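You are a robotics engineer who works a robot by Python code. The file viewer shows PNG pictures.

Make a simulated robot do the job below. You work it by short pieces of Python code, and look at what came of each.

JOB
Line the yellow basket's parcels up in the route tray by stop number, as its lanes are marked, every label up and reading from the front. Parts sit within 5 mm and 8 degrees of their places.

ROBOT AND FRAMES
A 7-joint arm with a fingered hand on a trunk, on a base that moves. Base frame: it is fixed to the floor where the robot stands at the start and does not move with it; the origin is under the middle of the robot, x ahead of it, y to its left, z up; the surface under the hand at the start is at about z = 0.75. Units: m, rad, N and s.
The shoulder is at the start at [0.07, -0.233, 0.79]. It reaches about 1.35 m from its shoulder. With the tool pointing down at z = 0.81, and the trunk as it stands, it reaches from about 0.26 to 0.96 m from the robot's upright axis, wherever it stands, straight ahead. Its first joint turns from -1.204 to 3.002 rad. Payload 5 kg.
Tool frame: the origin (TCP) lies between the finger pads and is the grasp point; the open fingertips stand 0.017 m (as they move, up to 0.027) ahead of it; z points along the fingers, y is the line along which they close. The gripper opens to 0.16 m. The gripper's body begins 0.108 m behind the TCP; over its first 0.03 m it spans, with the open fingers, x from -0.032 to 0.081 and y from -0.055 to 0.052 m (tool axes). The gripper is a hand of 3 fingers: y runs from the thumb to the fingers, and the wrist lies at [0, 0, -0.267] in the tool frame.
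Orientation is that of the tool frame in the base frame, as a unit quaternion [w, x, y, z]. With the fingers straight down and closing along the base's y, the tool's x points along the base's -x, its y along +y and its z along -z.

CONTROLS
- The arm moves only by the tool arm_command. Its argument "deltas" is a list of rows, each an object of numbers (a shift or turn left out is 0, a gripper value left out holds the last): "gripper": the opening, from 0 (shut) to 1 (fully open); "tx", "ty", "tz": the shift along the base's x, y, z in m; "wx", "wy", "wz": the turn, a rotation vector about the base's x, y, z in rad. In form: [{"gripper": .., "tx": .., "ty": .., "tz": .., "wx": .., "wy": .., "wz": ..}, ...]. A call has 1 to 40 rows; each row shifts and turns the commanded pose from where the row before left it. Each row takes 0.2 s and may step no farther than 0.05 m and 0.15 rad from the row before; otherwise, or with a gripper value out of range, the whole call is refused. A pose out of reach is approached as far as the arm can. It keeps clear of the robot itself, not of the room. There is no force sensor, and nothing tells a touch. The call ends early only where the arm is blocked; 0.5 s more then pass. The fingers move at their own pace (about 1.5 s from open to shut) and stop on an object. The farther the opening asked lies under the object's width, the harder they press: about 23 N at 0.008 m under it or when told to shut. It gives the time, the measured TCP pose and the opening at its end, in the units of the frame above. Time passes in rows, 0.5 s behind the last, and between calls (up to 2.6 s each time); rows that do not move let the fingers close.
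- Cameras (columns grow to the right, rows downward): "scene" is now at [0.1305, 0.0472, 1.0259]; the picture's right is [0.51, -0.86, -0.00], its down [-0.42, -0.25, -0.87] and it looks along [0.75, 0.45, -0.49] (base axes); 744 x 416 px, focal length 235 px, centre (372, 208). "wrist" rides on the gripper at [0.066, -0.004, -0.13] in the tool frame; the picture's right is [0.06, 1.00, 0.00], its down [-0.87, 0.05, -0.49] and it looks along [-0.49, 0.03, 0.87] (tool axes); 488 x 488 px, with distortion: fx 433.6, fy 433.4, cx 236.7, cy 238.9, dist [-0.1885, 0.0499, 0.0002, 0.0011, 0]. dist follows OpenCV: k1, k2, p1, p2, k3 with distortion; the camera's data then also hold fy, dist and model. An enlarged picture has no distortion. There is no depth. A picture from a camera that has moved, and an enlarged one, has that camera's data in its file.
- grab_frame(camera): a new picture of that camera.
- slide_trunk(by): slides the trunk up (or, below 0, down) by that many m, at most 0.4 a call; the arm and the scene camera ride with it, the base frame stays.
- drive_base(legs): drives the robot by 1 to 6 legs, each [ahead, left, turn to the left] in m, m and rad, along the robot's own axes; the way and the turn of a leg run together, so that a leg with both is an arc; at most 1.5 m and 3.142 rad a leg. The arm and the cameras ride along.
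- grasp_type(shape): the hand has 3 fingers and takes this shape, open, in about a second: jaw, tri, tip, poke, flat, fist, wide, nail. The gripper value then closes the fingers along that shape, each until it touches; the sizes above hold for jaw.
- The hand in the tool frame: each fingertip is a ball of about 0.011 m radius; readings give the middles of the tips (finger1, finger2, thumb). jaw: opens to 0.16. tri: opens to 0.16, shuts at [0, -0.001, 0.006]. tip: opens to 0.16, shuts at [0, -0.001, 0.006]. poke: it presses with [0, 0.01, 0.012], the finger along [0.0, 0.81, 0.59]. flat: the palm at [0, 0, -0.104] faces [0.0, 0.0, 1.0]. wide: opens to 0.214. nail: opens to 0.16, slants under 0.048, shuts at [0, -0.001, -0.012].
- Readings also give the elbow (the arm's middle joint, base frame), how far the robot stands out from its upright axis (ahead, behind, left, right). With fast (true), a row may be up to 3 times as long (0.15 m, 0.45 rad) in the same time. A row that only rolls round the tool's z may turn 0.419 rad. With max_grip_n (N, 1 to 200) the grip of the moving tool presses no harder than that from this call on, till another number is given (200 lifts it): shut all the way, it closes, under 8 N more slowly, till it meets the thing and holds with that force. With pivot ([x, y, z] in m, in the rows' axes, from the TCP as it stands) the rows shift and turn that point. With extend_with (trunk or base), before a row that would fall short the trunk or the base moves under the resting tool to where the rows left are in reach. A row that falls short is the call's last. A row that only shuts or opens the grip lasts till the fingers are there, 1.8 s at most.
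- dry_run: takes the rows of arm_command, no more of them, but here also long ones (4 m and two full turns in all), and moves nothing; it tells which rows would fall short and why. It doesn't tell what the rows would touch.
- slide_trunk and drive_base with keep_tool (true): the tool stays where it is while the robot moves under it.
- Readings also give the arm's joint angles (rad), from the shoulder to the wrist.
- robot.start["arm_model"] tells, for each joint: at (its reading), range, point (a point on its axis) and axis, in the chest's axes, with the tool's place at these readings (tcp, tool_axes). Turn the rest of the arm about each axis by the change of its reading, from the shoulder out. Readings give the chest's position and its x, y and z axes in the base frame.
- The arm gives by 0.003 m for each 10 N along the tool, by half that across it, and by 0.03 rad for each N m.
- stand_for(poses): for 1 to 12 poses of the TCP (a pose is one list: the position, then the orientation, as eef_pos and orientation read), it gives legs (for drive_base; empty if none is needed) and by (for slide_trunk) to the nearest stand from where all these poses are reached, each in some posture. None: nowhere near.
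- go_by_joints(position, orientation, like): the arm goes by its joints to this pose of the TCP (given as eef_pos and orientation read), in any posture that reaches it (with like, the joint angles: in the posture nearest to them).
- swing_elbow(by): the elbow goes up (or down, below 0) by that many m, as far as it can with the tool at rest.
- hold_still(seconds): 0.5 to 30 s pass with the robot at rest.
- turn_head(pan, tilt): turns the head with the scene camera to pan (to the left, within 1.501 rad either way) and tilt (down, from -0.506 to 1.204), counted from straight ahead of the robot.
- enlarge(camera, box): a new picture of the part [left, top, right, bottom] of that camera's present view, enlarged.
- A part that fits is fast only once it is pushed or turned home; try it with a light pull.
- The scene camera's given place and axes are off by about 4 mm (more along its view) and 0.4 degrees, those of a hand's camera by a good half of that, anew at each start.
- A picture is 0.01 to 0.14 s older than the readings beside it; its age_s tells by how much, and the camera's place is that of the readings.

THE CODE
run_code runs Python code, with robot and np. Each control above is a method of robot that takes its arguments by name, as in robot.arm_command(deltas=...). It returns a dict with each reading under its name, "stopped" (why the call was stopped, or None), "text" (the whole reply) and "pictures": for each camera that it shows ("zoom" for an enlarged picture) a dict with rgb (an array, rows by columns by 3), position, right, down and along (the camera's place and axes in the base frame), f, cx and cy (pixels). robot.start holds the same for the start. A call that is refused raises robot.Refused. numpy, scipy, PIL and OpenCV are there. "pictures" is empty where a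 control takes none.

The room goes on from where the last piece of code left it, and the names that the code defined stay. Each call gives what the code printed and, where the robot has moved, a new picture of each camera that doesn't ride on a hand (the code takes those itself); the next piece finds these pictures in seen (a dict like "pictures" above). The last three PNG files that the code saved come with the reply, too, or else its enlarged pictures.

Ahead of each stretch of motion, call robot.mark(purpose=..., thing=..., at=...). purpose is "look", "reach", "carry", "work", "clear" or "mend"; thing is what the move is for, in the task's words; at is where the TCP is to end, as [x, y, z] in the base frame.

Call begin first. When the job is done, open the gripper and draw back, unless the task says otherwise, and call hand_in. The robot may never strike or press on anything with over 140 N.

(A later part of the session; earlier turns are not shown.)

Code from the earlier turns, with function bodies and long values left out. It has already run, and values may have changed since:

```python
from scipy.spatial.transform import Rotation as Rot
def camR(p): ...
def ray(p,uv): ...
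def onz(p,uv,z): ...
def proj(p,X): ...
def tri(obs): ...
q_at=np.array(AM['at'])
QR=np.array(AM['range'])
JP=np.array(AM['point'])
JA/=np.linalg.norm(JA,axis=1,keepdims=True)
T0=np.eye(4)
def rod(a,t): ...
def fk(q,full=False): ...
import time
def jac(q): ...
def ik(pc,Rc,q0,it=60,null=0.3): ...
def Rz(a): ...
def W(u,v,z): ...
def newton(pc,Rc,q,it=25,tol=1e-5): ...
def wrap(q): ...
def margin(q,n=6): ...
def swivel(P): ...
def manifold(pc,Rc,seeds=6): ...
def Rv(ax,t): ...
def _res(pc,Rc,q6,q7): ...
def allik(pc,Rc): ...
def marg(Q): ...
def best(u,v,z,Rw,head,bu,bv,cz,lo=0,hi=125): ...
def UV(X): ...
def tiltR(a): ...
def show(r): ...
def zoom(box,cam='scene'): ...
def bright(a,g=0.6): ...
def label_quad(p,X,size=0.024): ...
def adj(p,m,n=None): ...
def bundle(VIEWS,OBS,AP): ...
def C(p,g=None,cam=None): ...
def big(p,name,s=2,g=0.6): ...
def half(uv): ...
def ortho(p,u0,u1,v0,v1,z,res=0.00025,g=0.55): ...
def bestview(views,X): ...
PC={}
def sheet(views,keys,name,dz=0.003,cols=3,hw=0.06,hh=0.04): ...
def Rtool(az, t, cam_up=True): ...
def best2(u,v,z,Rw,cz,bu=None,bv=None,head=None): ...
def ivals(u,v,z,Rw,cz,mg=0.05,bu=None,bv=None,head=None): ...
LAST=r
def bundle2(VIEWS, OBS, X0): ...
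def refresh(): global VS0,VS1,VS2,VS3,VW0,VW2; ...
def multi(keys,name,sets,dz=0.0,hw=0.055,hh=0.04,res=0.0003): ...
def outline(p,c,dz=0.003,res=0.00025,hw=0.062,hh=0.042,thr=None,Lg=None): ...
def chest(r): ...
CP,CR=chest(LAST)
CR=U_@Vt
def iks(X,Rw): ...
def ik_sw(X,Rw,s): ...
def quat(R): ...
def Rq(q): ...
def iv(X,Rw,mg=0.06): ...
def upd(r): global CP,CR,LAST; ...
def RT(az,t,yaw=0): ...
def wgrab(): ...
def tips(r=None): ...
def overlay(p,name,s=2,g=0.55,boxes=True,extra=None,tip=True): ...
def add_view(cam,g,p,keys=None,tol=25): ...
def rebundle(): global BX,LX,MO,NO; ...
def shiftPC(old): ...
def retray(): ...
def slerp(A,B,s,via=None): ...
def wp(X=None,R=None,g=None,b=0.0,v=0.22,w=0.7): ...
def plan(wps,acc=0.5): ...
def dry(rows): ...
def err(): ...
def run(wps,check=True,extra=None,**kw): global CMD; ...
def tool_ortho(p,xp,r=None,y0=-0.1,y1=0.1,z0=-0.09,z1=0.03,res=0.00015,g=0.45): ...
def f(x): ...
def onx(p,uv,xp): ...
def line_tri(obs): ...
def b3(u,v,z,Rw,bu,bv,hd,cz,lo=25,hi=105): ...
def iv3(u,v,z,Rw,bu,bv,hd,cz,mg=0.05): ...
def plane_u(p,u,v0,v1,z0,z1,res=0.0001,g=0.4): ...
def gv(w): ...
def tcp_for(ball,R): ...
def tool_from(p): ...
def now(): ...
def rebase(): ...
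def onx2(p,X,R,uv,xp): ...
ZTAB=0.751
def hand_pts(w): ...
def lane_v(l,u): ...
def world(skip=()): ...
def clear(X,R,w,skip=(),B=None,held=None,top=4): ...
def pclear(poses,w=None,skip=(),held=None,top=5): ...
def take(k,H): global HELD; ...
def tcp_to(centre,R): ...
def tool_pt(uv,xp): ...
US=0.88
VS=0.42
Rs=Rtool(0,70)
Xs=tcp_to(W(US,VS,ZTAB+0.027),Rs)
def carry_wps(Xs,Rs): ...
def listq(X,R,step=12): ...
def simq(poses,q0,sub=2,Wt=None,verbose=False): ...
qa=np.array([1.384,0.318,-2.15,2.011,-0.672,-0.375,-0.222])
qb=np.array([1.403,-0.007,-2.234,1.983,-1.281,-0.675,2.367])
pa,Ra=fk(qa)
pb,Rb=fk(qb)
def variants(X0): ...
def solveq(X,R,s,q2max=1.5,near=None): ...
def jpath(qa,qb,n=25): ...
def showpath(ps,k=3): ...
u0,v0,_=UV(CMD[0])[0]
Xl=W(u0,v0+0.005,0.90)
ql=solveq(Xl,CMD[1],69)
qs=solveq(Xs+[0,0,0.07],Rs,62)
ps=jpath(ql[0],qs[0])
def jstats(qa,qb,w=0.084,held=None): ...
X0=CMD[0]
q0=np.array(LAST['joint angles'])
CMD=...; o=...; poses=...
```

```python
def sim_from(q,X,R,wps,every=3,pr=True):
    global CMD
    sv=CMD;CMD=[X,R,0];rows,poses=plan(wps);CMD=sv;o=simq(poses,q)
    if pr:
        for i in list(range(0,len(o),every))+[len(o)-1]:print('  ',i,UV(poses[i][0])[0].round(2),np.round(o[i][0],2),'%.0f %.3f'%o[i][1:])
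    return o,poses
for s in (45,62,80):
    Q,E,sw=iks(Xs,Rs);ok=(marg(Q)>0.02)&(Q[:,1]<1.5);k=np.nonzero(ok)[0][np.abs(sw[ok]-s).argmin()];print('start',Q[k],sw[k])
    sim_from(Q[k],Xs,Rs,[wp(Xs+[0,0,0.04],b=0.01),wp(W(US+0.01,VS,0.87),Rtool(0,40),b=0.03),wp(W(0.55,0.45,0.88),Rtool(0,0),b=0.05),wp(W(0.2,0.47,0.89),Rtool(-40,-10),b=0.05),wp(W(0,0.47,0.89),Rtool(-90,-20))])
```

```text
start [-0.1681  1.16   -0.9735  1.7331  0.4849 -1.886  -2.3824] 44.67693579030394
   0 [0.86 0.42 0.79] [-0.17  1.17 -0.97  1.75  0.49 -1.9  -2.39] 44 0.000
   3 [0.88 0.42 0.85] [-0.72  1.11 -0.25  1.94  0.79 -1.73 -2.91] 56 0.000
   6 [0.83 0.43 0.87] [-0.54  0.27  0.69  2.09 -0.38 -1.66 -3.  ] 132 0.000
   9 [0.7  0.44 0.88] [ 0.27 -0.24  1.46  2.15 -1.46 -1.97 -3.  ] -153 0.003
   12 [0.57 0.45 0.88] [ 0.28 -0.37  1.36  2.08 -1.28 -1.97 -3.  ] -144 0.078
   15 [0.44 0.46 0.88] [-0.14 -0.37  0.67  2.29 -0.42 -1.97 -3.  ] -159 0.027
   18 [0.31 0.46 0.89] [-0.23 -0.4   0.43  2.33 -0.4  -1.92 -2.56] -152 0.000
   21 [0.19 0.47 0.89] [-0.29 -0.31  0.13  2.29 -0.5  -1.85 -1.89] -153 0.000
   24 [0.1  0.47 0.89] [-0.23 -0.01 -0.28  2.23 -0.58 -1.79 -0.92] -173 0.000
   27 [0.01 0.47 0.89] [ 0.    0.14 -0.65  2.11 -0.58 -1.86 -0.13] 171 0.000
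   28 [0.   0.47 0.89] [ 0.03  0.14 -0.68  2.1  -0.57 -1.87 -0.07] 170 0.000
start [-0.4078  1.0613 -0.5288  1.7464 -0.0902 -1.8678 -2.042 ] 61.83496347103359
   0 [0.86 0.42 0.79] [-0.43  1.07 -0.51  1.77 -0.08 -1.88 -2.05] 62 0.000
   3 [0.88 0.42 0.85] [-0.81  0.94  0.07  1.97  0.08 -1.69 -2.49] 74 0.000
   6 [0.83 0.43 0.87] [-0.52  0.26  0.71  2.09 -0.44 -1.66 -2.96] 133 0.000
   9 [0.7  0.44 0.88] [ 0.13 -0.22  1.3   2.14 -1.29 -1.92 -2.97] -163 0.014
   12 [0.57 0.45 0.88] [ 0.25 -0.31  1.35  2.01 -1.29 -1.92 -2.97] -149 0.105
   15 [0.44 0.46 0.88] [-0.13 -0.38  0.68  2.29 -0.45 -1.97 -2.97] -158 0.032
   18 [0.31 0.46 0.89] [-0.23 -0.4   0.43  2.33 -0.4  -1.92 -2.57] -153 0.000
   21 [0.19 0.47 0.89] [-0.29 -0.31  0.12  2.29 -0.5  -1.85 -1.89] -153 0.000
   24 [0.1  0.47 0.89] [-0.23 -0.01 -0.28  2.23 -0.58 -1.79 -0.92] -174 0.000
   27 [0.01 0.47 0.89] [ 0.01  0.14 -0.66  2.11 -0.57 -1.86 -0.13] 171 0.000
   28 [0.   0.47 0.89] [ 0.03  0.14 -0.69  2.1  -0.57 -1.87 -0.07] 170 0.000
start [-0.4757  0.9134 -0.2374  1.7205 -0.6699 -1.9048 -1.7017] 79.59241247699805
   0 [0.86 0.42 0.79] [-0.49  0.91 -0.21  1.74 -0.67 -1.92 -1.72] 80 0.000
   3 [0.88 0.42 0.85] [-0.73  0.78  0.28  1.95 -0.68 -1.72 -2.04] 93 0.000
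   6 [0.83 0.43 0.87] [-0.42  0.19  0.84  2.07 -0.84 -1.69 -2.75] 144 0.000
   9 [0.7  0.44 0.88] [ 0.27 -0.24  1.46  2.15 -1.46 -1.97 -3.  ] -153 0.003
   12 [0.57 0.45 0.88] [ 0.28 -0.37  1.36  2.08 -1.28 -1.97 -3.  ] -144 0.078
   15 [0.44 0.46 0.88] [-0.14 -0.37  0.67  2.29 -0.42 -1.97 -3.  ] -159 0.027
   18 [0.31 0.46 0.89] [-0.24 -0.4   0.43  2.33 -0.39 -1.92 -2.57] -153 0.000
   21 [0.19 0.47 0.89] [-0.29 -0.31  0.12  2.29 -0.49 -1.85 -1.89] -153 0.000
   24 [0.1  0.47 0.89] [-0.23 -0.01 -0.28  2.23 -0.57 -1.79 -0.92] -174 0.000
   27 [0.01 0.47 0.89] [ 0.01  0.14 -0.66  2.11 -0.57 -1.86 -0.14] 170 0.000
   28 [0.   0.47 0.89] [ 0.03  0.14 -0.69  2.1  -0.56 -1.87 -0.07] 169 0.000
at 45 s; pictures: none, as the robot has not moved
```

```python
G7=np.linspace(-np.pi,np.pi,100,endpoint=False);G6=np.linspace(-1.45,1.45,41)
def b4(u,v,z,Rw,bu,bv,hd,cz):
    Rb=Rz(np.radians(hd));Q,E,sw=allik(Rb.T@(W(u,v,z)-W(bu,bv,cz)),Rb.T@Rw)
    if len(Q)==0:return -1,0
    m=marg(Q);m=np.minimum(m,(Q[:,3]-0.3)*0.6);g=((sw<=110)|(sw>300))
    if not g.any():return -1,0
    m[~g]=-9;k=m.argmax();return m[k],sw[k]
t0=time.time();res=[]
for bu,bv,hd in [(0.176,-0.015,58.7),(0.25,-0.02,75),(0.35,-0.02,75),(0.25,-0.05,90),(0.35,-0.05,90),(0.15,-0.03,90),(0.15,-0.03,75),(0.3,-0.05,105),(0.45,-0.05,90)]:
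  for cz in (1.518,1.35,1.2):
    b=[]
    for us,vs in [(0.86,0.42),(0.86,0.52),(0.95,0.42)]:
        for az in range(-45,46,15):
            a=b4(us,vs,0.78,Rtool(az,68),bu,bv,hd,cz);c_=b4(us,vs,0.78,Rtool(az+180,72),bu,bv,hd,cz)
            b.append((min(a[0],c_[0]),us,vs,az,a[0],a[1],c_[0],c_[1]))
    b.sort(reverse=True)
    bk=[b4(u,v,0.785,Rtool(az,t),bu,bv,hd,cz)[0] for u,v,az,t in [(-0.26,0.6,-90,-20),(-0.24,0.675,0,0),(0.1,0.6,90,-20),(0.3,0.43,0,0),(0.5,0.43,0,0),(0.68,0.43,0,0)]]
    print(bu,bv,hd,cz,np.round(b[0],2),np.round(b[1][:4],2),np.round(bk,2))
print(time.time()-t0)
```

```text
0.176 -0.015 58.7 1.518 [  0.12   0.86   0.52 -45.     0.12 300.98   0.46  75.76] [  0.12   0.86   0.52 -30.  ] [0.24 0.26 0.46 0.36 0.38 0.51]
0.176 -0.015 58.7 1.35 [  0.23   0.86   0.52 -45.     0.23 300.63   0.35 101.38] [  0.18   0.86   0.52 -30.  ] [0.2  0.29 0.4  0.08 0.09 0.26]
0.176 -0.015 58.7 1.2 [  0.31   0.95   0.42 -45.     0.33 300.16   0.31  51.91] [  0.31   0.86   0.52 -30.  ] [ 0.19  0.3   0.38 -0.1  -0.08  0.11]
0.25 -0.02 75 1.518 [  0.13   0.95   0.42 -45.     0.13  12.95   0.24  72.91] [  0.11   0.86   0.42 -45.  ] [0.34 0.41 0.46 0.32 0.31 0.41]
0.25 -0.02 75 1.35 [  0.12   0.86   0.52 -45.     0.12 305.32   0.23 107.56] [  0.1    0.86   0.52 -30.  ] [ 0.32  0.42  0.41 -1.   -1.    0.17]
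0.25 -0.02 75 1.2 [  0.19   0.86   0.52 -30.     0.19 310.55   0.23  42.7 ] [  0.19   0.86   0.52 -15.  ] [ 0.32  0.38  0.39 -0.16 -0.17 -1.  ]
0.35 -0.02 75 1.518 [  0.09   0.95   0.42 -45.     0.09  16.64   0.25  87.86] [  0.08   0.95   0.42 -30.  ] [0.24 0.15 0.46 0.39 0.3  0.33]
0.35 -0.02 75 1.35 [  0.17   0.86   0.52 -45.     0.17 302.05   0.28 109.14] [ 0.11  0.86  0.42 45.  ] [ 0.21  0.3   0.46 -0.08 -0.05  0.06]
0.35 -0.02 75 1.2 [  0.19   0.86   0.52 -15.     0.19 304.49   0.32  43.78] [  0.16   0.86   0.52 -30.  ] [ 0.22  0.33  0.42 -0.07 -0.2  -0.11]
0.25 -0.05 90 1.518 [  0.18   0.86   0.52 -45.     0.18   6.48   0.26  89.82] [  0.18   0.95   0.42 -45.  ] [0.38 0.49 0.48 0.3  0.19 0.46]
0.25 -0.05 90 1.35 [  0.07   0.86   0.52 -45.     0.07 304.21   0.17 105.5 ] [  0.03   0.86   0.52 -30.  ] [ 0.32  0.39  0.32 -0.34 -1.    0.22]
0.25 -0.05 90 1.2 [  0.13   0.86   0.52 -15.     0.21 307.02   0.13  61.47] [  0.07   0.86   0.52 -45.  ] [ 0.27  0.33  0.26 -0.19 -0.15  0.07]
0.35 -0.05 90 1.518 [  0.19   0.95   0.42 -45.     0.26   4.68   0.19  85.8 ] [  0.19   0.86   0.42 -45.  ] [0.41 0.33 0.51 0.34 0.29 0.36]
0.35 -0.05 90 1.35 [  0.13   0.86   0.52 -45.     0.13 300.31   0.23 108.51] [  0.05   0.86   0.52 -30.  ] [ 0.33  0.39  0.45 -1.   -0.03  0.1 ]
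0.35 -0.05 90 1.2 [  0.12   0.86   0.52 -15.     0.18 306.86   0.12  34.26] [  0.08   0.86   0.52 -45.  ] [ 0.3   0.35  0.27 -0.13 -0.2  -0.07]
0.15 -0.03 90 1.518 [  0.19   0.86   0.52 -45.     0.25 359.47   0.19  44.18] [  0.11   0.86   0.42 -45.  ] [0.39 0.48 0.51 0.27 0.36 0.58]
0.15 -0.03 90 1.35 [  0.03   0.86   0.52 -45.     0.03 303.37   0.05  90.9 ] [ -0.03   0.86   0.42 -45.  ] [ 0.28  0.41  0.26 -0.04  0.1   0.35]
0.15 -0.03 90 1.2 [  0.06   0.86   0.52 -30.     0.37 354.13   0.06  64.96] [ -0.01   0.86   0.52 -45.  ] [ 0.29  0.32  0.32 -0.24 -0.07  0.21]
0.15 -0.03 75 1.518 [  0.12   0.86   0.42 -45.     0.12  13.28   0.26  71.19] [  0.09   0.86   0.52 -45.  ] [0.4  0.45 0.48 0.3  0.25 0.53]
0.15 -0.03 75 1.35 [  0.12   0.86   0.52 -45.     0.12 303.42   0.18  98.41] [  0.11   0.86   0.52 -30.  ] [ 0.32  0.41  0.31 -0.3   0.09  0.32]
0.15 -0.03 75 1.2 [  0.25   0.86   0.52 -30.     0.31 300.73   0.25  47.85] [  0.18   0.86   0.52 -45.  ] [ 0.35  0.34  0.33 -0.18 -0.08  0.17]
0.3 -0.05 105 1.518 [  0.19   0.86   0.52 -45.     0.39 351.69   0.19  88.82] [  0.13   0.86   0.42 -45.  ] [0.38 0.52 0.57 0.27 0.13 0.07]
0.3 -0.05 105 1.35 [  0.13   0.86   0.52 -45.     0.28   1.3    0.13 104.1 ] [  0.06   0.86   0.42 -45.  ] [ 0.32  0.41  0.39 -0.04 -1.    0.21]
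0.3 -0.05 105 1.2 [  0.02   0.86   0.42 -45.     0.46 339.08   0.02 107.22] [  0.01   0.86   0.52 -45.  ] [ 0.25  0.33  0.4  -0.23 -0.17 -0.17]
0.45 -0.05 90 1.518 [  0.25   0.86   0.42  45.     0.25  64.04   0.57 357.84] [  0.18   0.95   0.42 -45.  ] [ 0.2  -0.01  0.5   0.42  0.3   0.3 ]
0.45 -0.05 90 1.35 [  0.19   0.86   0.42  45.     0.19  64.09   0.68 346.35] [  0.15   0.86   0.52 -45.  ] [ 0.32  0.27  0.42  0.15 -0.34 -1.  ]
0.45 -0.05 90 1.2 [  0.15   0.86   0.52 -45.     0.29 304.08   0.15 109.85] [  0.14   0.86   0.52 -15.  ] [ 0.3   0.32  0.38 -0.02 -0.19 -0.16]
6.705170392990112
at 45 s; pictures: none, as the robot has not moved
```

```python
G7=np.linspace(-np.pi,np.pi,240,endpoint=False);G6=np.linspace(-2.1,2.1,141)
X0=CMD[0];u0,v0,_=UV(X0)[0]
def carry2(um,vm,azm,tm,azn,tn,zc_=0.89):
    return [wp(X0+[0,0,0.03],v=0.08),wp(W(u0,v0+0.01,0.89),b=0.04),wp(W(0.3,0.48,zc_),Rtool(-10,0),b=0.05),wp(W(um,vm,zc_),Rtool(azm,tm),b=0.05),wp(W(US-0.03,VS+0.02,zc_-0.03),Rtool(azn,tn),b=0.03),wp(Xs+[0,0,0.04],Rs,b=0.01),wp(Xs+[0,0,0.008],v=0.1)]
for a in [(0.6,0.5,45,45,35,65),(0.6,0.5,60,50,40,68),(0.6,0.5,35,40,25,62),(0.65,0.5,30,45,20,68),(0.6,0.5,45,60,30,72)]:
    rows,poses=plan(carry2(*a));o=simq(poses,LAST['joint angles'])
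    print(a,len(rows),str(dry(rows))[:100],pclear(poses[3:],w=0.084,held=HELD,top=3))
    for i in list(range(12,len(o),4))+[len(o)-1]:print('    ',i,np.round(o[i][0],2),'%.0f %.3f'%o[i][1:])
```

```text
(0.6, 0.5, 45, 45, 35, 65) 36 row 22, 23, 24, 25, 26, 27, 29, 30, 32 (row 22: joint 3, 5 at its end (1 is at the shoulder); short  [(7.8, 'table', 'held', 32), (13.6, 'sidewall', 'palm', 32), (23.8, 'rimR', 'held', 8)]
     12 [ 1.6   0.63 -2.42  2.27 -0.83 -0.53  0.53] 54 0.000
     16 [ 1.66  0.66 -2.56  2.29 -0.98 -0.56  0.12] 46 0.000
     20 [ 1.48  0.7  -2.57  2.3  -1.46 -0.9   0.06] 45 0.000
     24 [ 1.32  1.02 -2.57  2.09 -1.46 -1.33 -0.38] 34 0.065
     28 [ 0.01  1.35 -1.14  2.   -1.25 -1.76 -0.92] 43 0.000
     32 [-0.54  1.11 -0.38  1.87 -0.29 -1.86 -1.93] 62 0.000
     35 [-0.46  1.02 -0.4   1.76 -0.28 -1.88 -1.94] 68 0.000
(0.6, 0.5, 60, 50, 40, 68) 39 row 22, 23, 24, 25, 26, 27, 29, 30, 32, 33, 35 (row 22: joint 3, 5 at its end (1 is at the shoulder) [(7.8, 'table', 'held', 35), (13.6, 'sidewall', 'palm', 35), (24.0, 'rimR', 'held', 8)]
     12 [ 1.6   0.62 -2.41  2.27 -0.84 -0.54  0.58] 55 0.000
     16 [ 1.66  0.64 -2.56  2.3  -0.94 -0.57  0.14] 47 0.000
     20 [ 1.49  0.65 -2.56  2.33 -1.4  -0.92  0.09] 46 0.000
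     24 [ 0.8   2.02 -0.67  2.49 -1.22 -1.9  -2.96] 82 1.213
     28 [ 0.52  1.32 -1.7   2.12 -1.26 -1.81 -0.95] 41 0.000
     32 [ 0.26  1.38 -1.51  1.97 -0.6  -1.76 -1.37] 31 0.000
     36 [-0.23  1.21 -0.89  1.82  0.45 -1.92 -2.37] 45 0.000
     38 [-0.21  1.16 -0.91  1.75  0.43 -1.89 -2.35] 46 0.000
(0.6, 0.5, 35, 40, 25, 62) 34 row 22, 23, 24, 25, 26, 27, 29, 30, 31 (row 22: joint 3, 5 at its end (1 is at the shoulder); short  [(7.8, 'table', 'held', 30), (13.6, 'sidewall', 'palm', 30), (23.9, 'rimR', 'held', 8)]
     12 [ 1.6   0.62 -2.41  2.27 -0.84 -0.54  0.57] 54 0.000
     16 [ 1.67  0.68 -2.56  2.28 -0.96 -0.53  0.11] 47 0.000
     20 [ 1.51  0.78 -2.56  2.27 -1.41 -0.85 -0.04] 45 0.000
     24 [ 1.34  1.06 -2.56  2.07 -1.46 -1.19 -0.3 ] 34 0.055
     28 [ 1.15  1.08 -2.56  1.78 -1.46 -1.19 -0.15] 19 0.075
     32 [ 1.02  0.83 -2.56  1.49 -1.46 -0.7   0.05] 15 0.072
     33 [ 1.01  0.82 -2.56  1.48 -1.46 -0.69  0.06] 14 0.066
(0.65, 0.5, 30, 45, 20, 68) 33 row 22, 23, 24, 25, 26, 27, 28 (row 22: joint 3, 5 at its end (1 is at the shoulder); short by 0.01  [(7.8, 'table', 'held', 29), (13.6, 'sidewall', 'palm', 29), (24.5, 'rimR', 'held', 8)]
     12 [ 1.6   0.61 -2.41  2.27 -0.84 -0.54  0.59] 55 0.000
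     16 [ 1.67  0.69 -2.56  2.28 -0.96 -0.51  0.15] 47 0.000
     20 [ 1.52  0.79 -2.56  2.25 -1.41 -0.78  0.04] 45 0.000
     24 [ 1.32  1.05 -2.56  1.98 -1.45 -1.14 -0.27] 33 0.080
     28 [ 1.08  0.97 -2.56  1.61 -1.45 -1.01 -0.08] 15 0.111
     32 [ 1.    0.82 -2.56  1.47 -1.45 -0.7   0.05] 14 0.069
     32 [ 1.    0.82 -2.56  1.47 -1.45 -0.7   0.05] 14 0.069
(0.6, 0.5, 45, 60, 30, 72) 37 row 21, 22, 23, 24, 25, 26, 27, 29 (row 21: joint 3, 5 at its end (1 is at the shoulder); short by 0 [(7.8, 'table', 'held', 33), (13.6, 'sidewall', 'palm', 33), (23.8, 'rimR', 'held', 8)]
     12 [ 1.6   0.62 -2.41  2.27 -0.84 -0.54  0.56] 54 0.000
     16 [ 1.66  0.59 -2.56  2.28 -0.99 -0.54  0.24] 46 0.000
     20 [ 1.48  0.59 -2.56  2.17 -1.41 -0.78  0.14] 45 0.058
     24 [ 1.28  0.92 -2.56  1.92 -1.41 -1.35 -0.39] 32 0.174
     28 [ 1.03  0.92 -2.51  1.62 -1.41 -1.35 -0.25] 18 0.170
     32 [ 0.89  1.28 -2.18  1.69 -1.41 -1.35 -0.36] 26 0.152
     36 [ 0.78  0.99 -2.15  1.33 -1.41 -0.94 -0.25] 26 0.131
     36 [ 0.78  0.99 -2.15  1.33 -1.41 -0.94 -0.25] 26 0.131
at 45 s; pictures: scene
```

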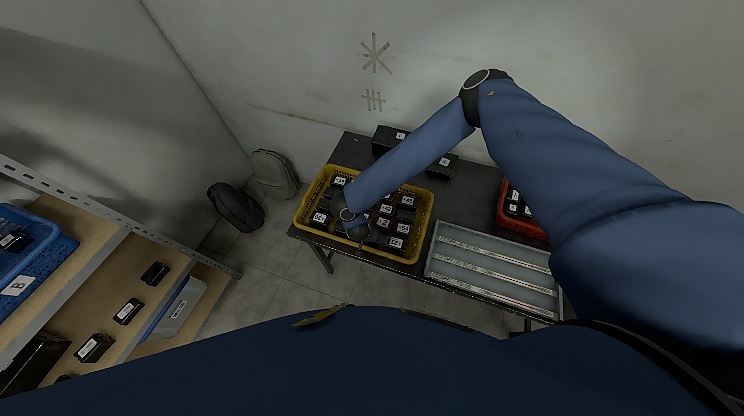

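```python
def carry3(u1,az1,t1,u2,v2,az2,t2,zc_=0.88):
    return [wp(X0+[0,0,0.03],v=0.08),wp(W(u0,v0+0.01,0.885),b=0.04),wp(W(0.35,0.48,zc_),Rtool(0,0),b=0.05),wp(W(u1,0.48,zc_),Rtool(az1,t1),b=0.05),wp(W(u2,v2,zc_-0.04),Rtool(az2,t2),b=0.03),wp(Xs+[0,0,0.035],Rs,b=0.01),wp(Xs+[0,0,0.008],v=0.1)]
t0=time.time();good=[]
for a in [(0.7,az1,t1,u2,v2,az2,t2) for az1,t1 in [(45,0),(45,20),(80,25)] for u2,v2 in [(0.88,0.48),(0.92,0.5)] for az2,t2 in [(30,55),(45,60),(60,65),(80,65)]]:
    rows,poses=plan(carry3(*a));o=simq(poses,LAST['joint angles']);d=dry(rows)
    print(a,len(rows),str(d)[:70],'| sim err %.3f'%max(x[2] for x in o),np.round(o[-1][0],2),'maxdq %.2f'%np.abs(np.diff([x[0] for x in o],axis=0)).max())
print(time.time()-t0)
```

```text
(0.7, 45, 0, 0.88, 0.48, 30, 55) 37 None | sim err 0.000 [-0.48  0.76 -0.03  1.7  -1.1  -2.   -1.49] maxdq 1.83
(0.7, 45, 0, 0.88, 0.48, 45, 60) 39 row 34 (row 34: joint 3, 5, 7 at its end (1 is at the shoulder); short | sim err 0.021 [ 0.37  1.18 -1.76  1.69  1.11 -2.   -2.72] maxdq 0.60
(0.7, 45, 0, 0.88, 0.48, 60, 65) 42 row 16, 17, 18, 19, 20, 21 (row 16: joint 3, 7 at its end (1 is at the | sim err 0.080 [ 0.31  1.18 -1.68  1.7   1.06 -1.98 -2.7 ] maxdq 0.78
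(0.7, 45, 0, 0.88, 0.48, 80, 65) 45 row 16, 17, 18, 19, 20, 21, 22, 23 (row 16: joint 7 at its end (1 is a | sim err 0.072 [ 0.21  1.19 -1.53  1.71  0.95 -1.96 -2.64] maxdq 1.20
(0.7, 45, 0, 0.92, 0.5, 30, 55) 37 row 33 (row 33: joint 5 at its end (1 is at the shoulder); short by 0. | sim err 0.000 [-0.48  0.79 -0.06  1.7  -1.02 -1.98 -1.53] maxdq 1.53
(0.7, 45, 0, 0.92, 0.5, 45, 60) 39 None | sim err 0.000 [ 0.37  1.18 -1.75  1.69  1.11 -2.   -2.72] maxdq 0.43
(0.7, 45, 0, 0.92, 0.5, 60, 65) 42 row 17, 18, 19, 20 (row 17: joint 3, 7 at its end (1 is at the shoulde | sim err 0.048 [ 0.35  1.18 -1.73  1.7   1.09 -1.99 -2.71] maxdq 0.61
(0.7, 45, 0, 0.92, 0.5, 80, 65) 45 row 17, 18, 19, 20, 21, 22, 23 (row 17: joint 3, 7 at its end (1 is at | sim err 0.056 [ 0.34  1.18 -1.72  1.7   1.09 -1.99 -2.71] maxdq 0.64
(0.7, 45, 20, 0.88, 0.48, 30, 55) 35 row 30 (row 30: the arm can't take that pose from this posture; short  | sim err 0.000 [-0.49  0.93 -0.24  1.74 -0.61 -1.91 -1.75] maxdq 1.78
(0.7, 45, 20, 0.88, 0.48, 45, 60) 37 row 30, 32 (row 30: joint 3, 7 at its end (1 is at the shoulder); shor | sim err 0.020 [ 0.31  1.18 -1.67  1.7   1.05 -1.98 -2.69] maxdq 0.53
(0.7, 45, 20, 0.88, 0.48, 60, 65) 40 row 29, 30, 31 (row 29: joint 3, 7 at its end (1 is at the shoulder);  | sim err 0.067 [ 0.37  1.18 -1.75  1.69  1.11 -2.   -2.72] maxdq 0.73
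(0.7, 45, 20, 0.88, 0.48, 80, 65) 43 row 15, 16, 17, 18, 19, 20, 21, 22 (row 15: joint 3, 7 at its end (1 i | sim err 0.074 [ 0.22  1.19 -1.54  1.71  0.96 -1.96 -2.64] maxdq 1.19
(0.7, 45, 20, 0.92, 0.5, 30, 55) 35 row 31 (row 31: joint 5 at its end (1 is at the shoulder); short by 0. | sim err 0.000 [-0.48  0.8  -0.07  1.71 -1.01 -1.97 -1.53] maxdq 1.53
(0.7, 45, 20, 0.92, 0.5, 45, 60) 37 None | sim err 0.000 [ 0.34  1.18 -1.71  1.7   1.08 -1.99 -2.71] maxdq 0.45
(0.7, 45, 20, 0.92, 0.5, 60, 65) 40 row 31, 34 (row 31: joint 3, 7 at its end (1 is at the shoulder); shor | sim err 0.074 [ 0.25  1.19 -1.58  1.71  0.99 -1.97 -2.66] maxdq 0.99
(0.7, 45, 20, 0.92, 0.5, 80, 65) 43 row 15, 16, 17, 18, 19, 20, 21, 22 (row 15: joint 3, 7 at its end (1 i | sim err 0.055 [ 0.36  1.18 -1.73  1.7   1.1  -2.   -2.72] maxdq 0.88
(0.7, 80, 25, 0.88, 0.48, 30, 55) 40 row 35 (row 35: the arm can't take that pose from this posture; short  | sim err 0.000 [-0.49  0.93 -0.24  1.74 -0.6  -1.91 -1.75] maxdq 1.63
(0.7, 80, 25, 0.88, 0.48, 45, 60) 40 row 33 (row 33: joint 3, 7 at its end (1 is at the shoulder); short by | sim err 0.023 [ 0.35  1.18 -1.72  1.7   1.09 -1.99 -2.71] maxdq 0.56
(0.7, 80, 25, 0.88, 0.48, 60, 65) 42 row 15, 16, 17, 18, 19, 20, 21 (row 15: joint 7 at its end (1 is at th | sim err 0.101 [ 0.37  1.17 -1.76  1.69  1.11 -2.   -2.72] maxdq 1.72
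(0.7, 80, 25, 0.88, 0.48, 80, 65) 44 row 15, 16, 17, 18, 19, 20, 21, 22 (row 15: joint 7 at its end (1 is a | sim err 0.120 [ 0.32  1.18 -1.68  1.7   1.06 -1.99 -2.7 ] maxdq 1.80
(0.7, 80, 25, 0.92, 0.5, 30, 55) 40 row 36 (row 36: joint 5 at its end (1 is at the shoulder); short by 0. | sim err 0.000 [-0.49  0.84 -0.12  1.72 -0.89 -1.95 -1.59] maxdq 1.47
(0.7, 80, 25, 0.92, 0.5, 45, 60) 40 None | sim err 0.000 [ 0.35  1.18 -1.72  1.7   1.09 -1.99 -2.71] maxdq 0.36
(0.7, 80, 25, 0.92, 0.5, 60, 65) 42 row 15, 16, 17, 18, 19, 20 (row 15: joint 7 at its end (1 is at the sh | sim err 0.059 [ 0.37  1.18 -1.76  1.69  1.11 -2.   -2.72] maxdq 1.49
(0.7, 80, 25, 0.92, 0.5, 80, 65) 44 row 15, 16, 17, 18, 19, 20, 21, 22 (row 15: joint 1, 7 at its end (1 i | sim err 0.055 [ 0.19  1.19 -1.5   1.71  0.93 -1.96 -2.63] maxdq 1.89
19.662171363830566
at 45 s; pictures: scene
```

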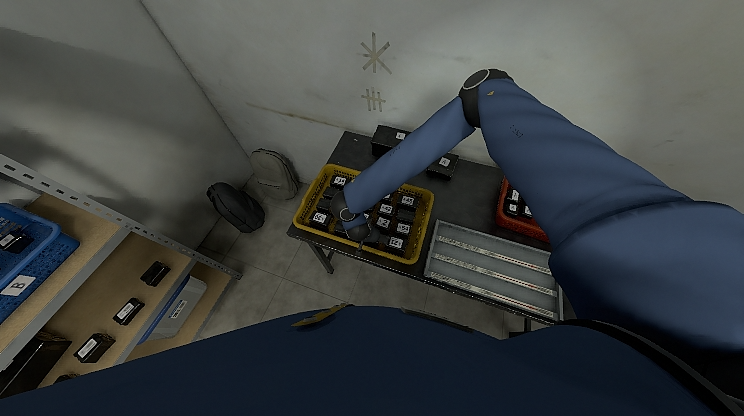

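```python
def fk_fast(q):
    R=np.eye(3);t=np.zeros(3);P=np.empty((7,3));A=np.empty((7,3))
    for i in range(7):
        P[i]=R@JP[i]+t;A[i]=R@JA[i];d=q[i]-q_at[i]
        Ri=I3+np.sin(d)*JK[i]+(1-np.cos(d))*JK2[i];t=R@(JP[i]-Ri@JP[i])+t;R=R@Ri
    return R@T0[:3,3]+t,R@T0[:3,:3],P,A
I3=np.eye(3);JK=[np.array([[0,-a[2],a[1]],[a[2],0,-a[0]],[-a[1],a[0],0]]) for a in JA];JK2=[k@k for k in JK]
def rotvec(M):
    v=np.array([M[2,1]-M[1,2],M[0,2]-M[2,0],M[1,0]-M[0,1]])/2;s=np.sqrt(v@v)
    return v*(np.arctan2(s,(M[0,0]+M[1,1]+M[2,2]-1)/2)/s) if s>1e-9 else v
LO=QR[:,0]+0.005;HI=QR[:,1]-0.005
def simq(poses,q0):
    q=np.clip(np.array(q0,float),LO,HI);out=[];J=np.empty((6,7))
    for X,R,g in poses:
        pc=CR.T@(X-CP);Rc=CR.T@R
        for it in range(10):
            p,Rt,P,A=fk_fast(q);e=np.concatenate([pc-p,rotvec(Rc@Rt.T)]);n=np.sqrt(e@e)
            if n<3e-4:break
            D=p-P;J[0]=A[:,1]*D[:,2]-A[:,2]*D[:,1];J[1]=A[:,2]*D[:,0]-A[:,0]*D[:,2];J[2]=A[:,0]*D[:,1]-A[:,1]*D[:,0];J[3:]=A.T
            e*=min(1,0.06/n);free=np.ones(7)
            for _ in range(4):
                Jf=J*free;dq=Jf.T@np.linalg.solve(Jf@Jf.T+1e-5*np.eye(6),e)
                bad=((q+dq>HI)|(q+dq<LO))&(free>0)
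                if not bad.any():break
                free[bad]=0
            q=np.clip(q+dq,LO,HI)
        out.append((q.copy(),swivel(P),n))
    return out
def pcost(wps,q0=None,endm=1.0):
    q0=np.array(LAST['joint angles']) if q0 is None else q0
    rows,poses=plan(wps);o=simq(poses,q0);Q=np.array([q0]+[x[0] for x in o]);dq=np.abs(np.diff(Q,axis=0)).max(1)
    m=np.minimum(Q-QR[:,0],QR[:,1]-Q)[1:]
    cst=len(rows)*0.1+30*sum(x[2] for x in o)+20*(np.maximum(dq-0.2,0)**2).sum()+3*(np.maximum(0.1-m,0)).sum()*0.3+endm*10*np.maximum(0.1-m[-1],0).sum()
    return cst,len(rows),dq.max(),max(x[2] for x in o),Q[-1],poses
def tune(fn,x0,sig,lo,hi,n=150,q0=None,seed=0,extra=None):
    rg=np.random.default_rng(seed);x=np.array(x0,float);sig=np.array(sig,float)
    def F(x):
        c_=pcost(fn(*x),q0);return (c_[0]+(extra(c_) if extra else 0),)+c_[1:]
    b=F(x)
    for i in range(n):
        y=np.clip(x+sig*rg.normal(size=len(x))*(rg.random(len(x))<0.5)*(1.0 if i<n*0.6 else 0.4),lo,hi);c_=F(y)
        if c_[0]<b[0]:x,b=y,c_
    return x,b
def carry4(v0_,z0_,u1,v1,az1,t1,u2,v2,z2,az2,t2):
    return [wp(X0+[0,0,0.03],v=0.08),wp(W(u0,v0+0.01,0.885),b=0.04),wp(W(0.35,v0_,z0_),Rtool(0,0),b=0.05),wp(W(u1,v1,0.88),Rtool(az1,t1),b=0.05),wp(W(u2,v2,z2),Rtool(az2,t2),b=0.03),wp(Xs+[0,0,0.035],Rs,b=0.01),wp(Xs+[0,0,0.008],v=0.1)]
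t0=time.time()
x,b=tune(carry4,[0.48,0.88,0.7,0.48,45,20,0.92,0.5,0.84,45,60],[.03,.01,.04,.03,12,8,.02,.02,.01,6,5],[0.42,0.875,0.55,0.4,0,0,0.85,0.4,0.825,0,40],[0.58,0.92,0.85,0.54,90,50,0.96,0.53,0.88,80,75],n=250)
print(x,b[:5],time.time()-t0);XC4=x
rows,poses=plan(carry4(*x));print(dry(rows),pclear(poses[3:],w=0.084,held=HELD))
o=simq(poses,LAST['joint angles'])
for i in range(0,len(o),2):print(i,np.round(o[i][0],2),'%.0f'%o[i][1])
```

```text
[ 0.5214  0.8968  0.55    0.4116 58.6706 14.4899  0.932   0.504   0.8306 24.9296 73.7195] (np.float64(5.972015509685176), 38, np.float64(0.38453315189564585), np.float64(0.0002997176517714386), array([-0.0718,  1.1852, -1.1231,  1.7415,  0.6293, -1.9093, -2.4652])) 26.919997930526733
None [(7.8, 'table', 'held', 34), (13.6, 'sidewall', 'palm', 34), (26.4, 'rimR', 'held', 8), (27.7, 'rail1', 'palm', 34), (28.4, 'rail2', 'palm', 34)]
0 [ 1.35 -0.01 -2.26  1.9  -1.22 -0.7   2.29] 69
2 [ 1.4  -0.   -2.23  1.96 -1.27 -0.67  2.33] 69
4 [ 1.48  0.07 -2.21  2.07 -1.26 -0.65  2.22] 67
6 [ 1.51  0.22 -2.26  2.16 -1.12 -0.68  1.81] 64
8 [ 1.54  0.39 -2.31  2.22 -0.97 -0.67  1.35] 60
10 [ 1.58  0.54 -2.37  2.25 -0.86 -0.61  0.89] 56
12 [ 1.63  0.67 -2.44  2.25 -0.79 -0.53  0.47] 53
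14 [ 1.69  0.77 -2.51  2.24 -0.77 -0.43  0.08] 50
16 [ 1.71  0.85 -2.55  2.25 -0.8  -0.45 -0.25] 49
18 [ 1.67  0.95 -2.56  2.31 -0.86 -0.59 -0.55] 49
20 [ 1.62  1.1  -2.56  2.35 -0.87 -0.74 -0.92] 48
22 [ 1.57  1.29 -2.56  2.38 -0.78 -0.88 -1.42] 47
24 [ 1.5   1.42 -2.56  2.35 -0.68 -1.07 -1.64] 42
26 [ 1.41  1.43 -2.56  2.26 -0.57 -1.27 -1.64] 36
28 [ 1.15  1.41 -2.35  2.12 -0.59 -1.43 -1.52] 33
30 [ 0.81  1.41 -2.05  1.96 -0.38 -1.56 -1.62] 29
32 [ 0.51  1.36 -1.8   1.78 -0.09 -1.67 -1.79] 27
34 [-0.    1.28 -1.23  1.8   0.5  -1.83 -2.35] 34
36 [-0.07  1.2  -1.12  1.76  0.63 -1.92 -2.47] 40
at 45 s; pictures: scene
```

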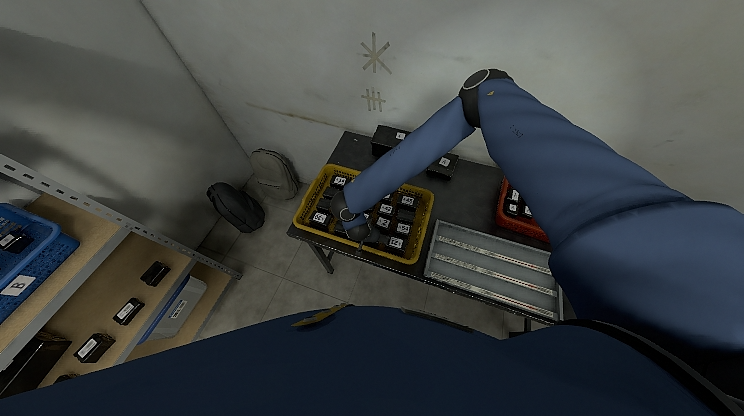

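```python
for x in [(0.49,0.89,0.6,0.48,55,15,0.93,0.50,0.835,28,70),(0.50,0.89,0.58,0.46,55,15,0.93,0.50,0.832,26,72),tuple(XC4)]:
    b=pcost(carry4(*x));d=dry(plan(carry4(*x))[0]);print(x,b[:5],d)
    if d is None and b[2]<0.45:break
robot.mark(purpose='carry',thing='label-down parcel, stood on its side to turn it over',at=Xs.tolist())
wps=carry4(*x);wps[-1]=wp(Xs+[0,0,0.012],v=0.08)
r=run(wps);print(r['fingertips'],UV(CP))
w,X,R=now();overlay(C(w,cam='w'),'a.png',boxes=False)
```

```text
(0.49, 0.89, 0.6, 0.48, 55, 15, 0.93, 0.5, 0.835, 28, 70) (np.float64(8.015219783587753), 36, np.float64(0.38779677005176827), np.float64(0.0002905896982923178), array([ 0.3162,  1.1822, -1.6782,  1.7004,  1.0582, -1.985 , -2.6954])) None
stop None | uvz [0.8633 0.4203 0.7902] w 0.0821 q [ 0.187  1.203 -1.485  1.733  0.895 -1.963 -2.604] sw 31 t 54.6
    joints allow a turn about the tool's z of : [5.76, -1.396]
   err mm [-1.   1.1 -0.6] mrad [2.  4.3 0. ]
[[0.0157, 0.0513, 0.0065], [-0.015, 0.0503, 0.0056], [-0.0003, -0.0538, 0.0052]] [[ 0.1843 -0.0175  1.5171]]
   settled err mm [ 0.4 -0.9 -0.3] mrad [ 1.3 -0.7  0.9]
at 55 s; pictures: scene, a.png
```

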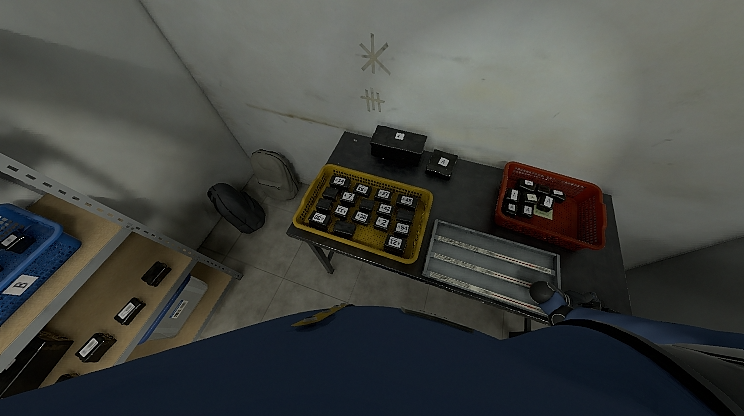

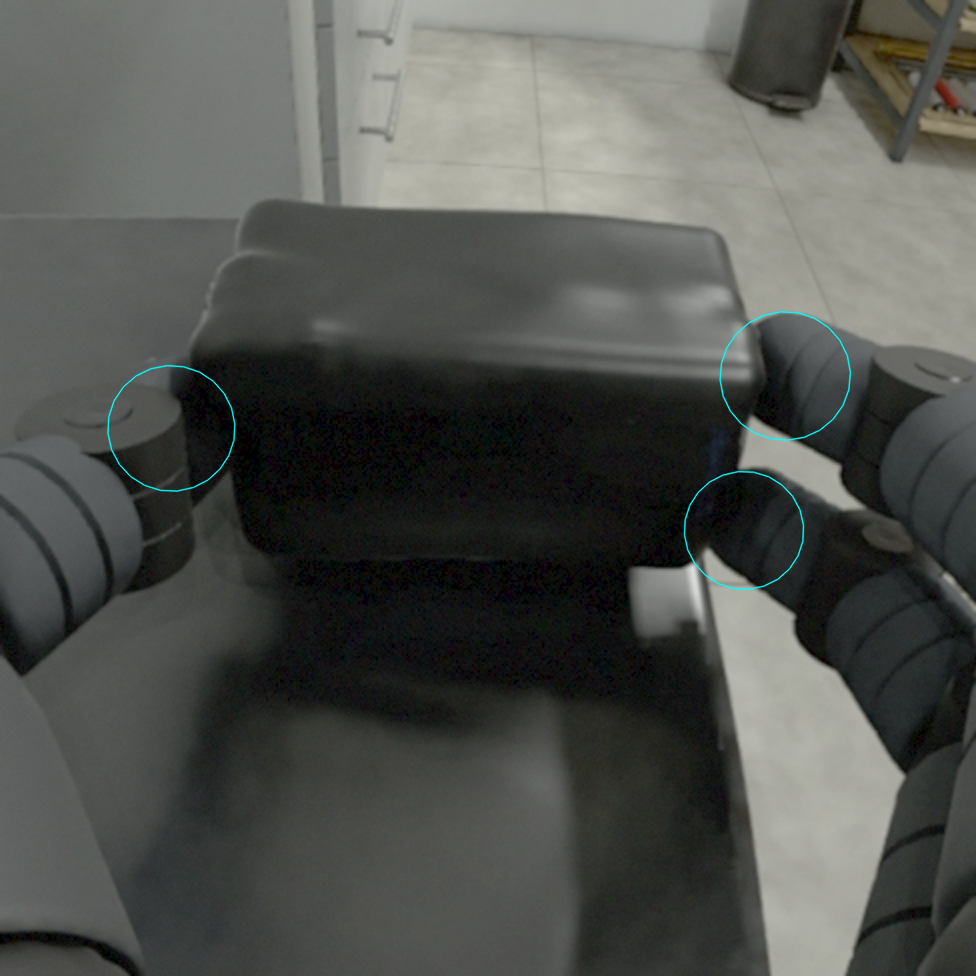

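```python
wc=C(w,cam='w');W8=w
print(UV(onz(wc,[half((703,575)),half((730,760)),half((765,970)),half((100,217))],ZTAB)))
def heldlines():
    X=np.array(LAST['eef_pos']);R=Rq(LAST['orientation']);pc,Rp,d=HELD
    V={(i,j,k):X+R@(pc+Rp@(np.array([i,j,k])*np.array(d)/2)) for i in(-1,1) for j in(-1,1) for k in(-1,1)}
    return [(V[a],V[b]) for a in V for b in V if a<b and sum(x!=y for x,y in zip(a,b))==1]
overlay(wc,'a.png',boxes=False,extra=heldlines(),g=0.45)
z=zoom([500,250,640,340]);big(z,'b.png',g=0.45)
z=zoom([295,165,440,265]);big(z,'c.png')
```

```text
[[0.8689 0.3708 0.751 ]
 [0.8277 0.3713 0.751 ]
 [0.7908 0.3703 0.751 ]
 [0.9908 0.5379 0.751 ]]
at 55 s; pictures: a.png, b.png, c.png
```

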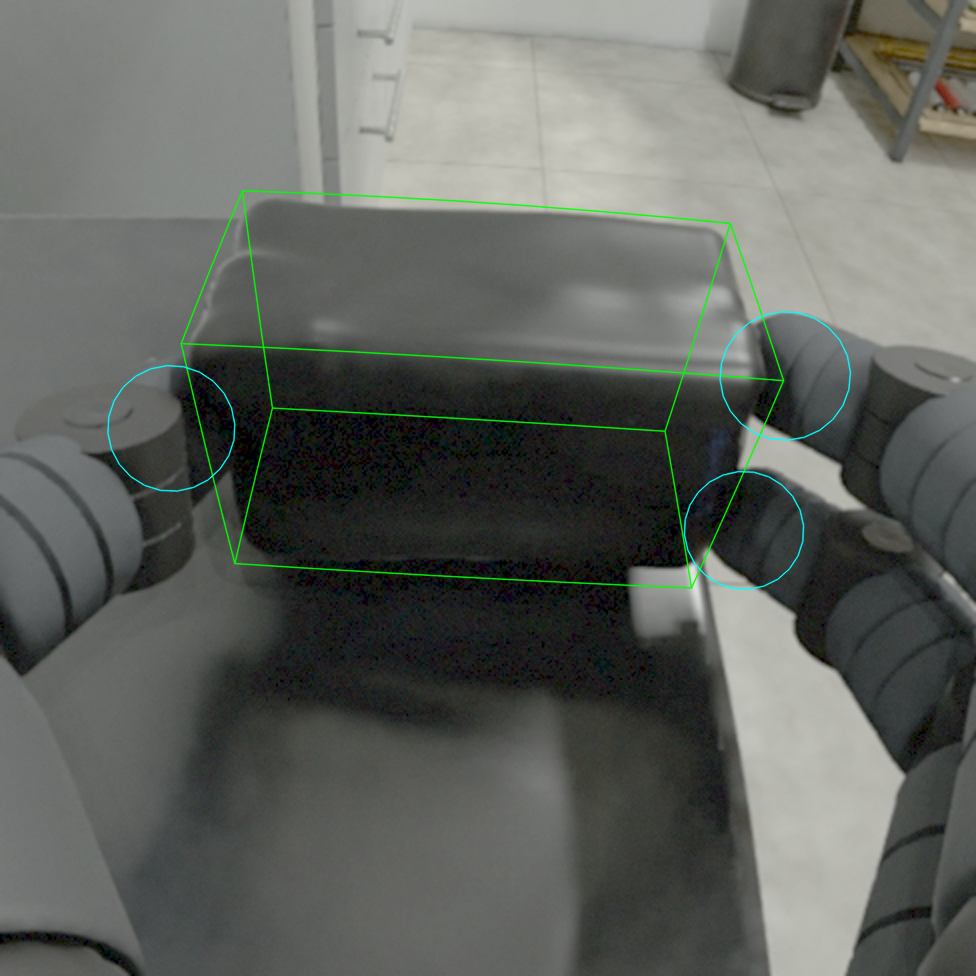

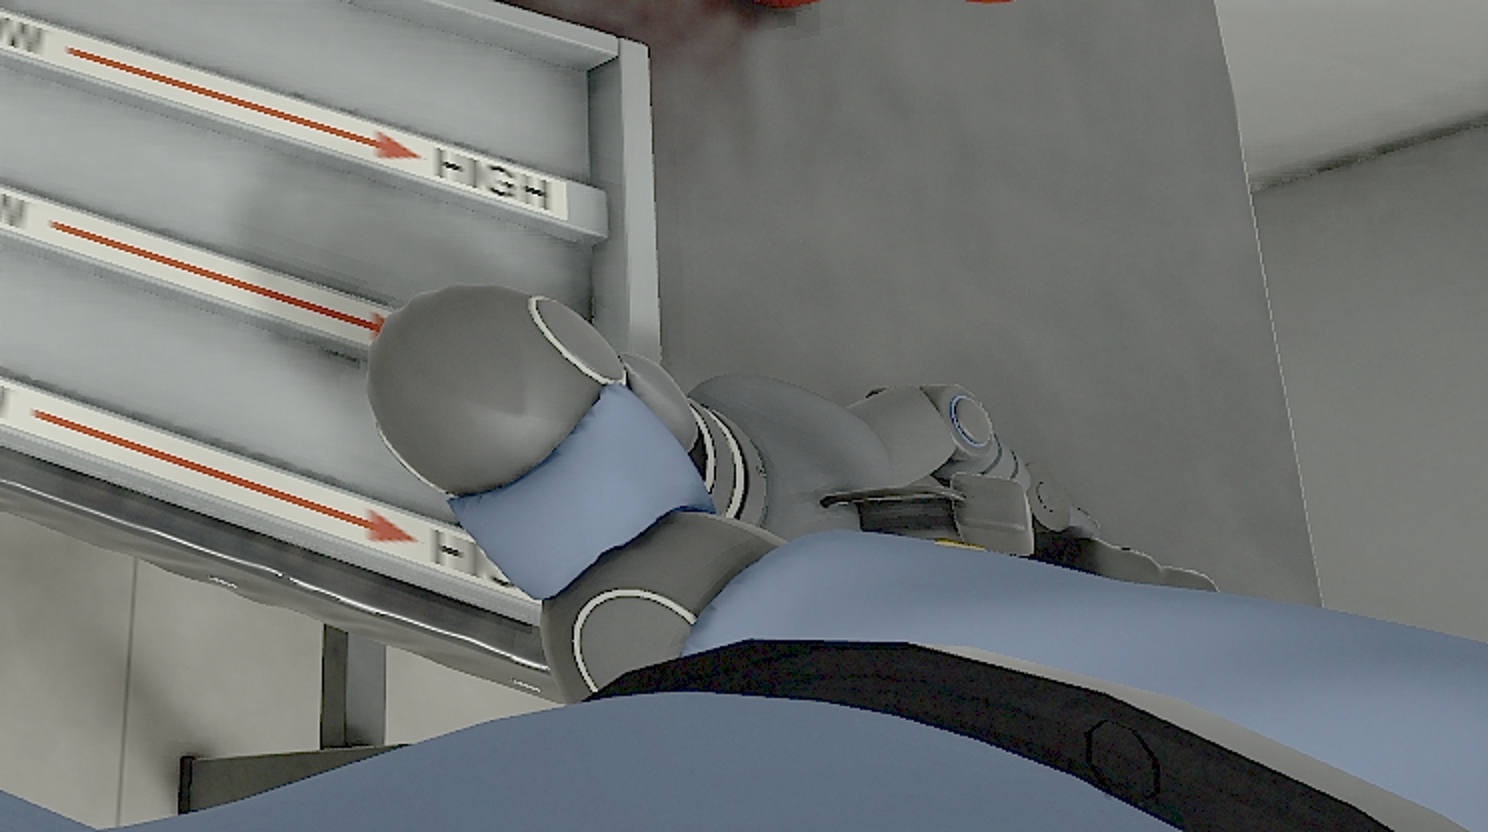

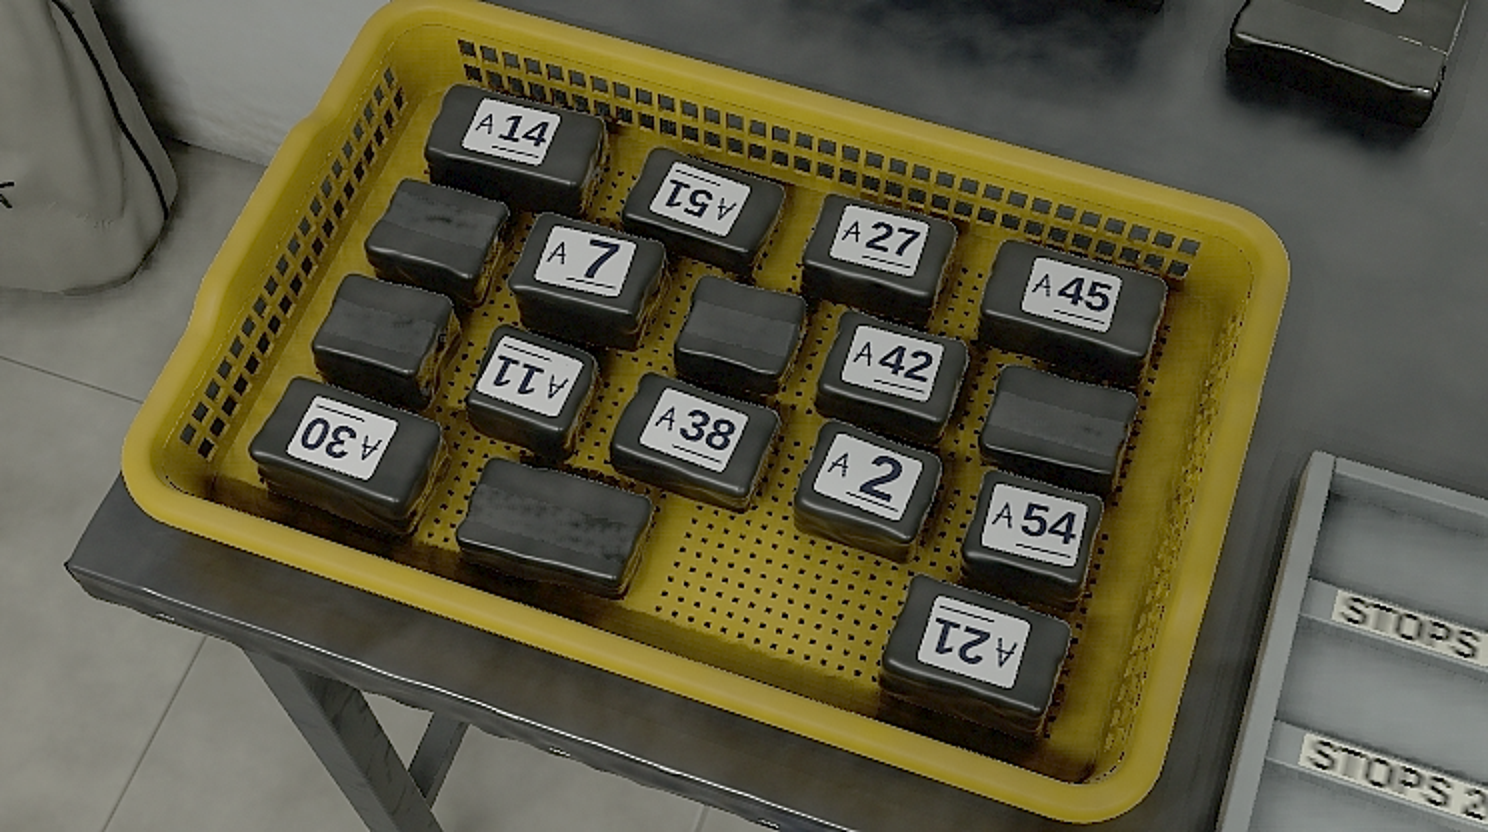

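```python
VS=0.432
Xs=tcp_to(W(US,VS,ZTAB+0.027-0.0005),Rs)
r=run([wp(Xs+[0,0,0.006],b=0.004,v=0.05),wp(Xs,v=0.03)])
def stand(k):
    c=PC[k];X=np.array(LAST['eef_pos']);R=Rq(LAST['orientation']);ce=UV(X+R@HELD[0])[0]
    c.update(u=ce[0],v=ce[1],z=ZTAB+0.054,a=c['H']/2,b=c['L']/2,yaw=0.0,held=False);print(ce)
stand('Xf')
r=upd(robot.arm_command(deltas=[dict(gripper=gv(0.105))]));CMD[2]=gv(0.105)
w=wgrab();overlay(C(w,cam='w'),'a.png',boxes=False,extra=heldlines(),g=0.45)
def regrasp_pose(k,t2,depth):
    c=PC[k];Rr=RT(180,t2,c['yaw']);return tcp_for(W(c['u']+c['H']/2-depth,c['v'],ZTAB+0.028),Rr),Rr
Xr,Rr=regrasp_pose('Xf',72,0.013)
def swing(z0,az1,t1,du1,dv1,z1,az2,t2,du2,dv2,z2):
    u,v,_=UV(Xr)[0]
    return [wp(CMD[0]+[0,0,z0],b=0.02,v=0.15),wp(W(u+du1,v+dv1,z1),Rtool(az1,t1),b=0.03),wp(W(u+du2,v+dv2,z2),Rtool(az2,t2),b=0.03),wp(Xr+[0,0,0.07],Rr)]
t0=time.time()
x,b=tune(swing,[0.07,60,65,0,0,0.855,120,65,0,0,0.855],[.005,10,6,.02,.02,.01,10,6,.02,.02,.01],[0.068,20,30,-.08,-.08,0.85,90,30,-.08,-.08,0.85],[0.09,90,75,.08,.1,0.9,160,75,.08,.1,0.9],n=250)
print(x,b[:5],time.time()-t0);XSW=x
rows,poses=plan(swing(*x));print(dry(rows),pclear(poses,w=0.105))
o=simq(poses,LAST['joint angles'])
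for i in range(0,len(o),2):print(i,np.round(o[i][0],2),'%.0f'%o[i][1])
print(np.round(simq(jp:=[(Xr+[0,0,d],Rr,0) for d in np.linspace(0.07,0,8)],o[-1][0])[-1][0],2),simq(jp,o[-1][0])[-1][2],clear(Xr,Rr,0.1))
```

```text
stop None | uvz [0.864  0.4321 0.7791] w 0.0821 q [ 0.115  1.176 -1.367  1.695  0.827 -1.937 -2.592] sw 36 t 55.6
    joints allow a turn about the tool's z of : [5.76, -1.571]
   err mm [-0.3  0.9  0.8] mrad [ 3.8 -2.7  1.6]
[0.8797 0.4329 0.7783]
stop None | uvz [0.8655 0.4308 0.7771] w 0.1021 q [ 0.113  1.176 -1.365  1.696  0.831 -1.936 -2.597] sw 36 t 57.0
    joints allow a turn about the tool's z of : [5.76, -1.571]
[  0.0752  20.      74.3965  -0.0096  -0.0001   0.8522 123.4101  40.3247  -0.0781  -0.0752   0.854 ] (np.float64(273.710666919892), 28, np.float64(0.3749538614326449), np.float64(0.9453149750280179), array([ 1.1348,  0.1709, -2.5586,  2.5026, -1.4594, -1.9947, -1.5903])) 40.1506462097168
row 12, 13, 14, 15, 16, 17, 18, 19, 20, 21, 22, 23, 24, 25, 26, 27, 28 (row 12: joint 3, 5 at its end (1 is at the shoulder); short by 0.006 m and 0.14 rad; another posture of the arm reaches the last pose; with extend_with the robot looks for a place from which the rows are in reach) [(7.9, 'Xf', 'th', 0), (10.1, 'table', 'f2', 0), (14.9, 'sidewall', 'palm', 0), (29.1, 'rail1', 'palm', 0), (29.1, 'rail2', 'palm', 0)]
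0 [ 0.12  1.19 -1.37  1.72  0.82 -1.95 -2.59] 36
2 [ 0.15  1.28 -1.38  1.84  0.8  -1.99 -2.57] 35
4 [ 0.31  1.35 -1.64  1.91  0.33 -1.86 -2.11] 25
6 [ 0.6   1.37 -1.97  1.95 -0.39 -1.79 -1.5 ] 21
8 [ 0.87  1.3  -2.31  1.95 -1.07 -1.81 -0.88] 14
10 [ 0.95  1.22 -2.56  1.94 -1.46 -1.95 -0.48] -1
12 [ 0.9   1.08 -2.56  1.95 -1.46 -1.99 -0.6 ] -4
14 [ 0.92  0.99 -2.56  2.06 -1.46 -1.99 -0.8 ] 3
16 [ 0.97  0.94 -2.56  2.25 -1.46 -1.99 -1.04] 13
18 [ 1.    0.89 -2.56  2.44 -1.46 -1.99 -1.27] 21
20 [ 1.05  0.76 -2.56  2.5  -1.46 -1.99 -1.38] 36
22 [ 1.08  0.59 -2.56  2.5  -1.46 -1.99 -1.44] 50
24 [ 1.11  0.41 -2.56  2.5  -1.46 -1.99 -1.5 ] 61
26 [ 1.13  0.23 -2.56  2.5  -1.46 -1.99 -1.57] 69
[ 1.09  0.11 -2.56  2.5  -1.46 -1.99 -1.66] 0.949537187672129 [(2.7, 'table', 'f2'), (5.9, 'Xf', 'f1'), (128.6, 'red', 'f1m'), (137.8, 'sidewall', 'f1')]
at 57 s; pictures: scene, a.png
```

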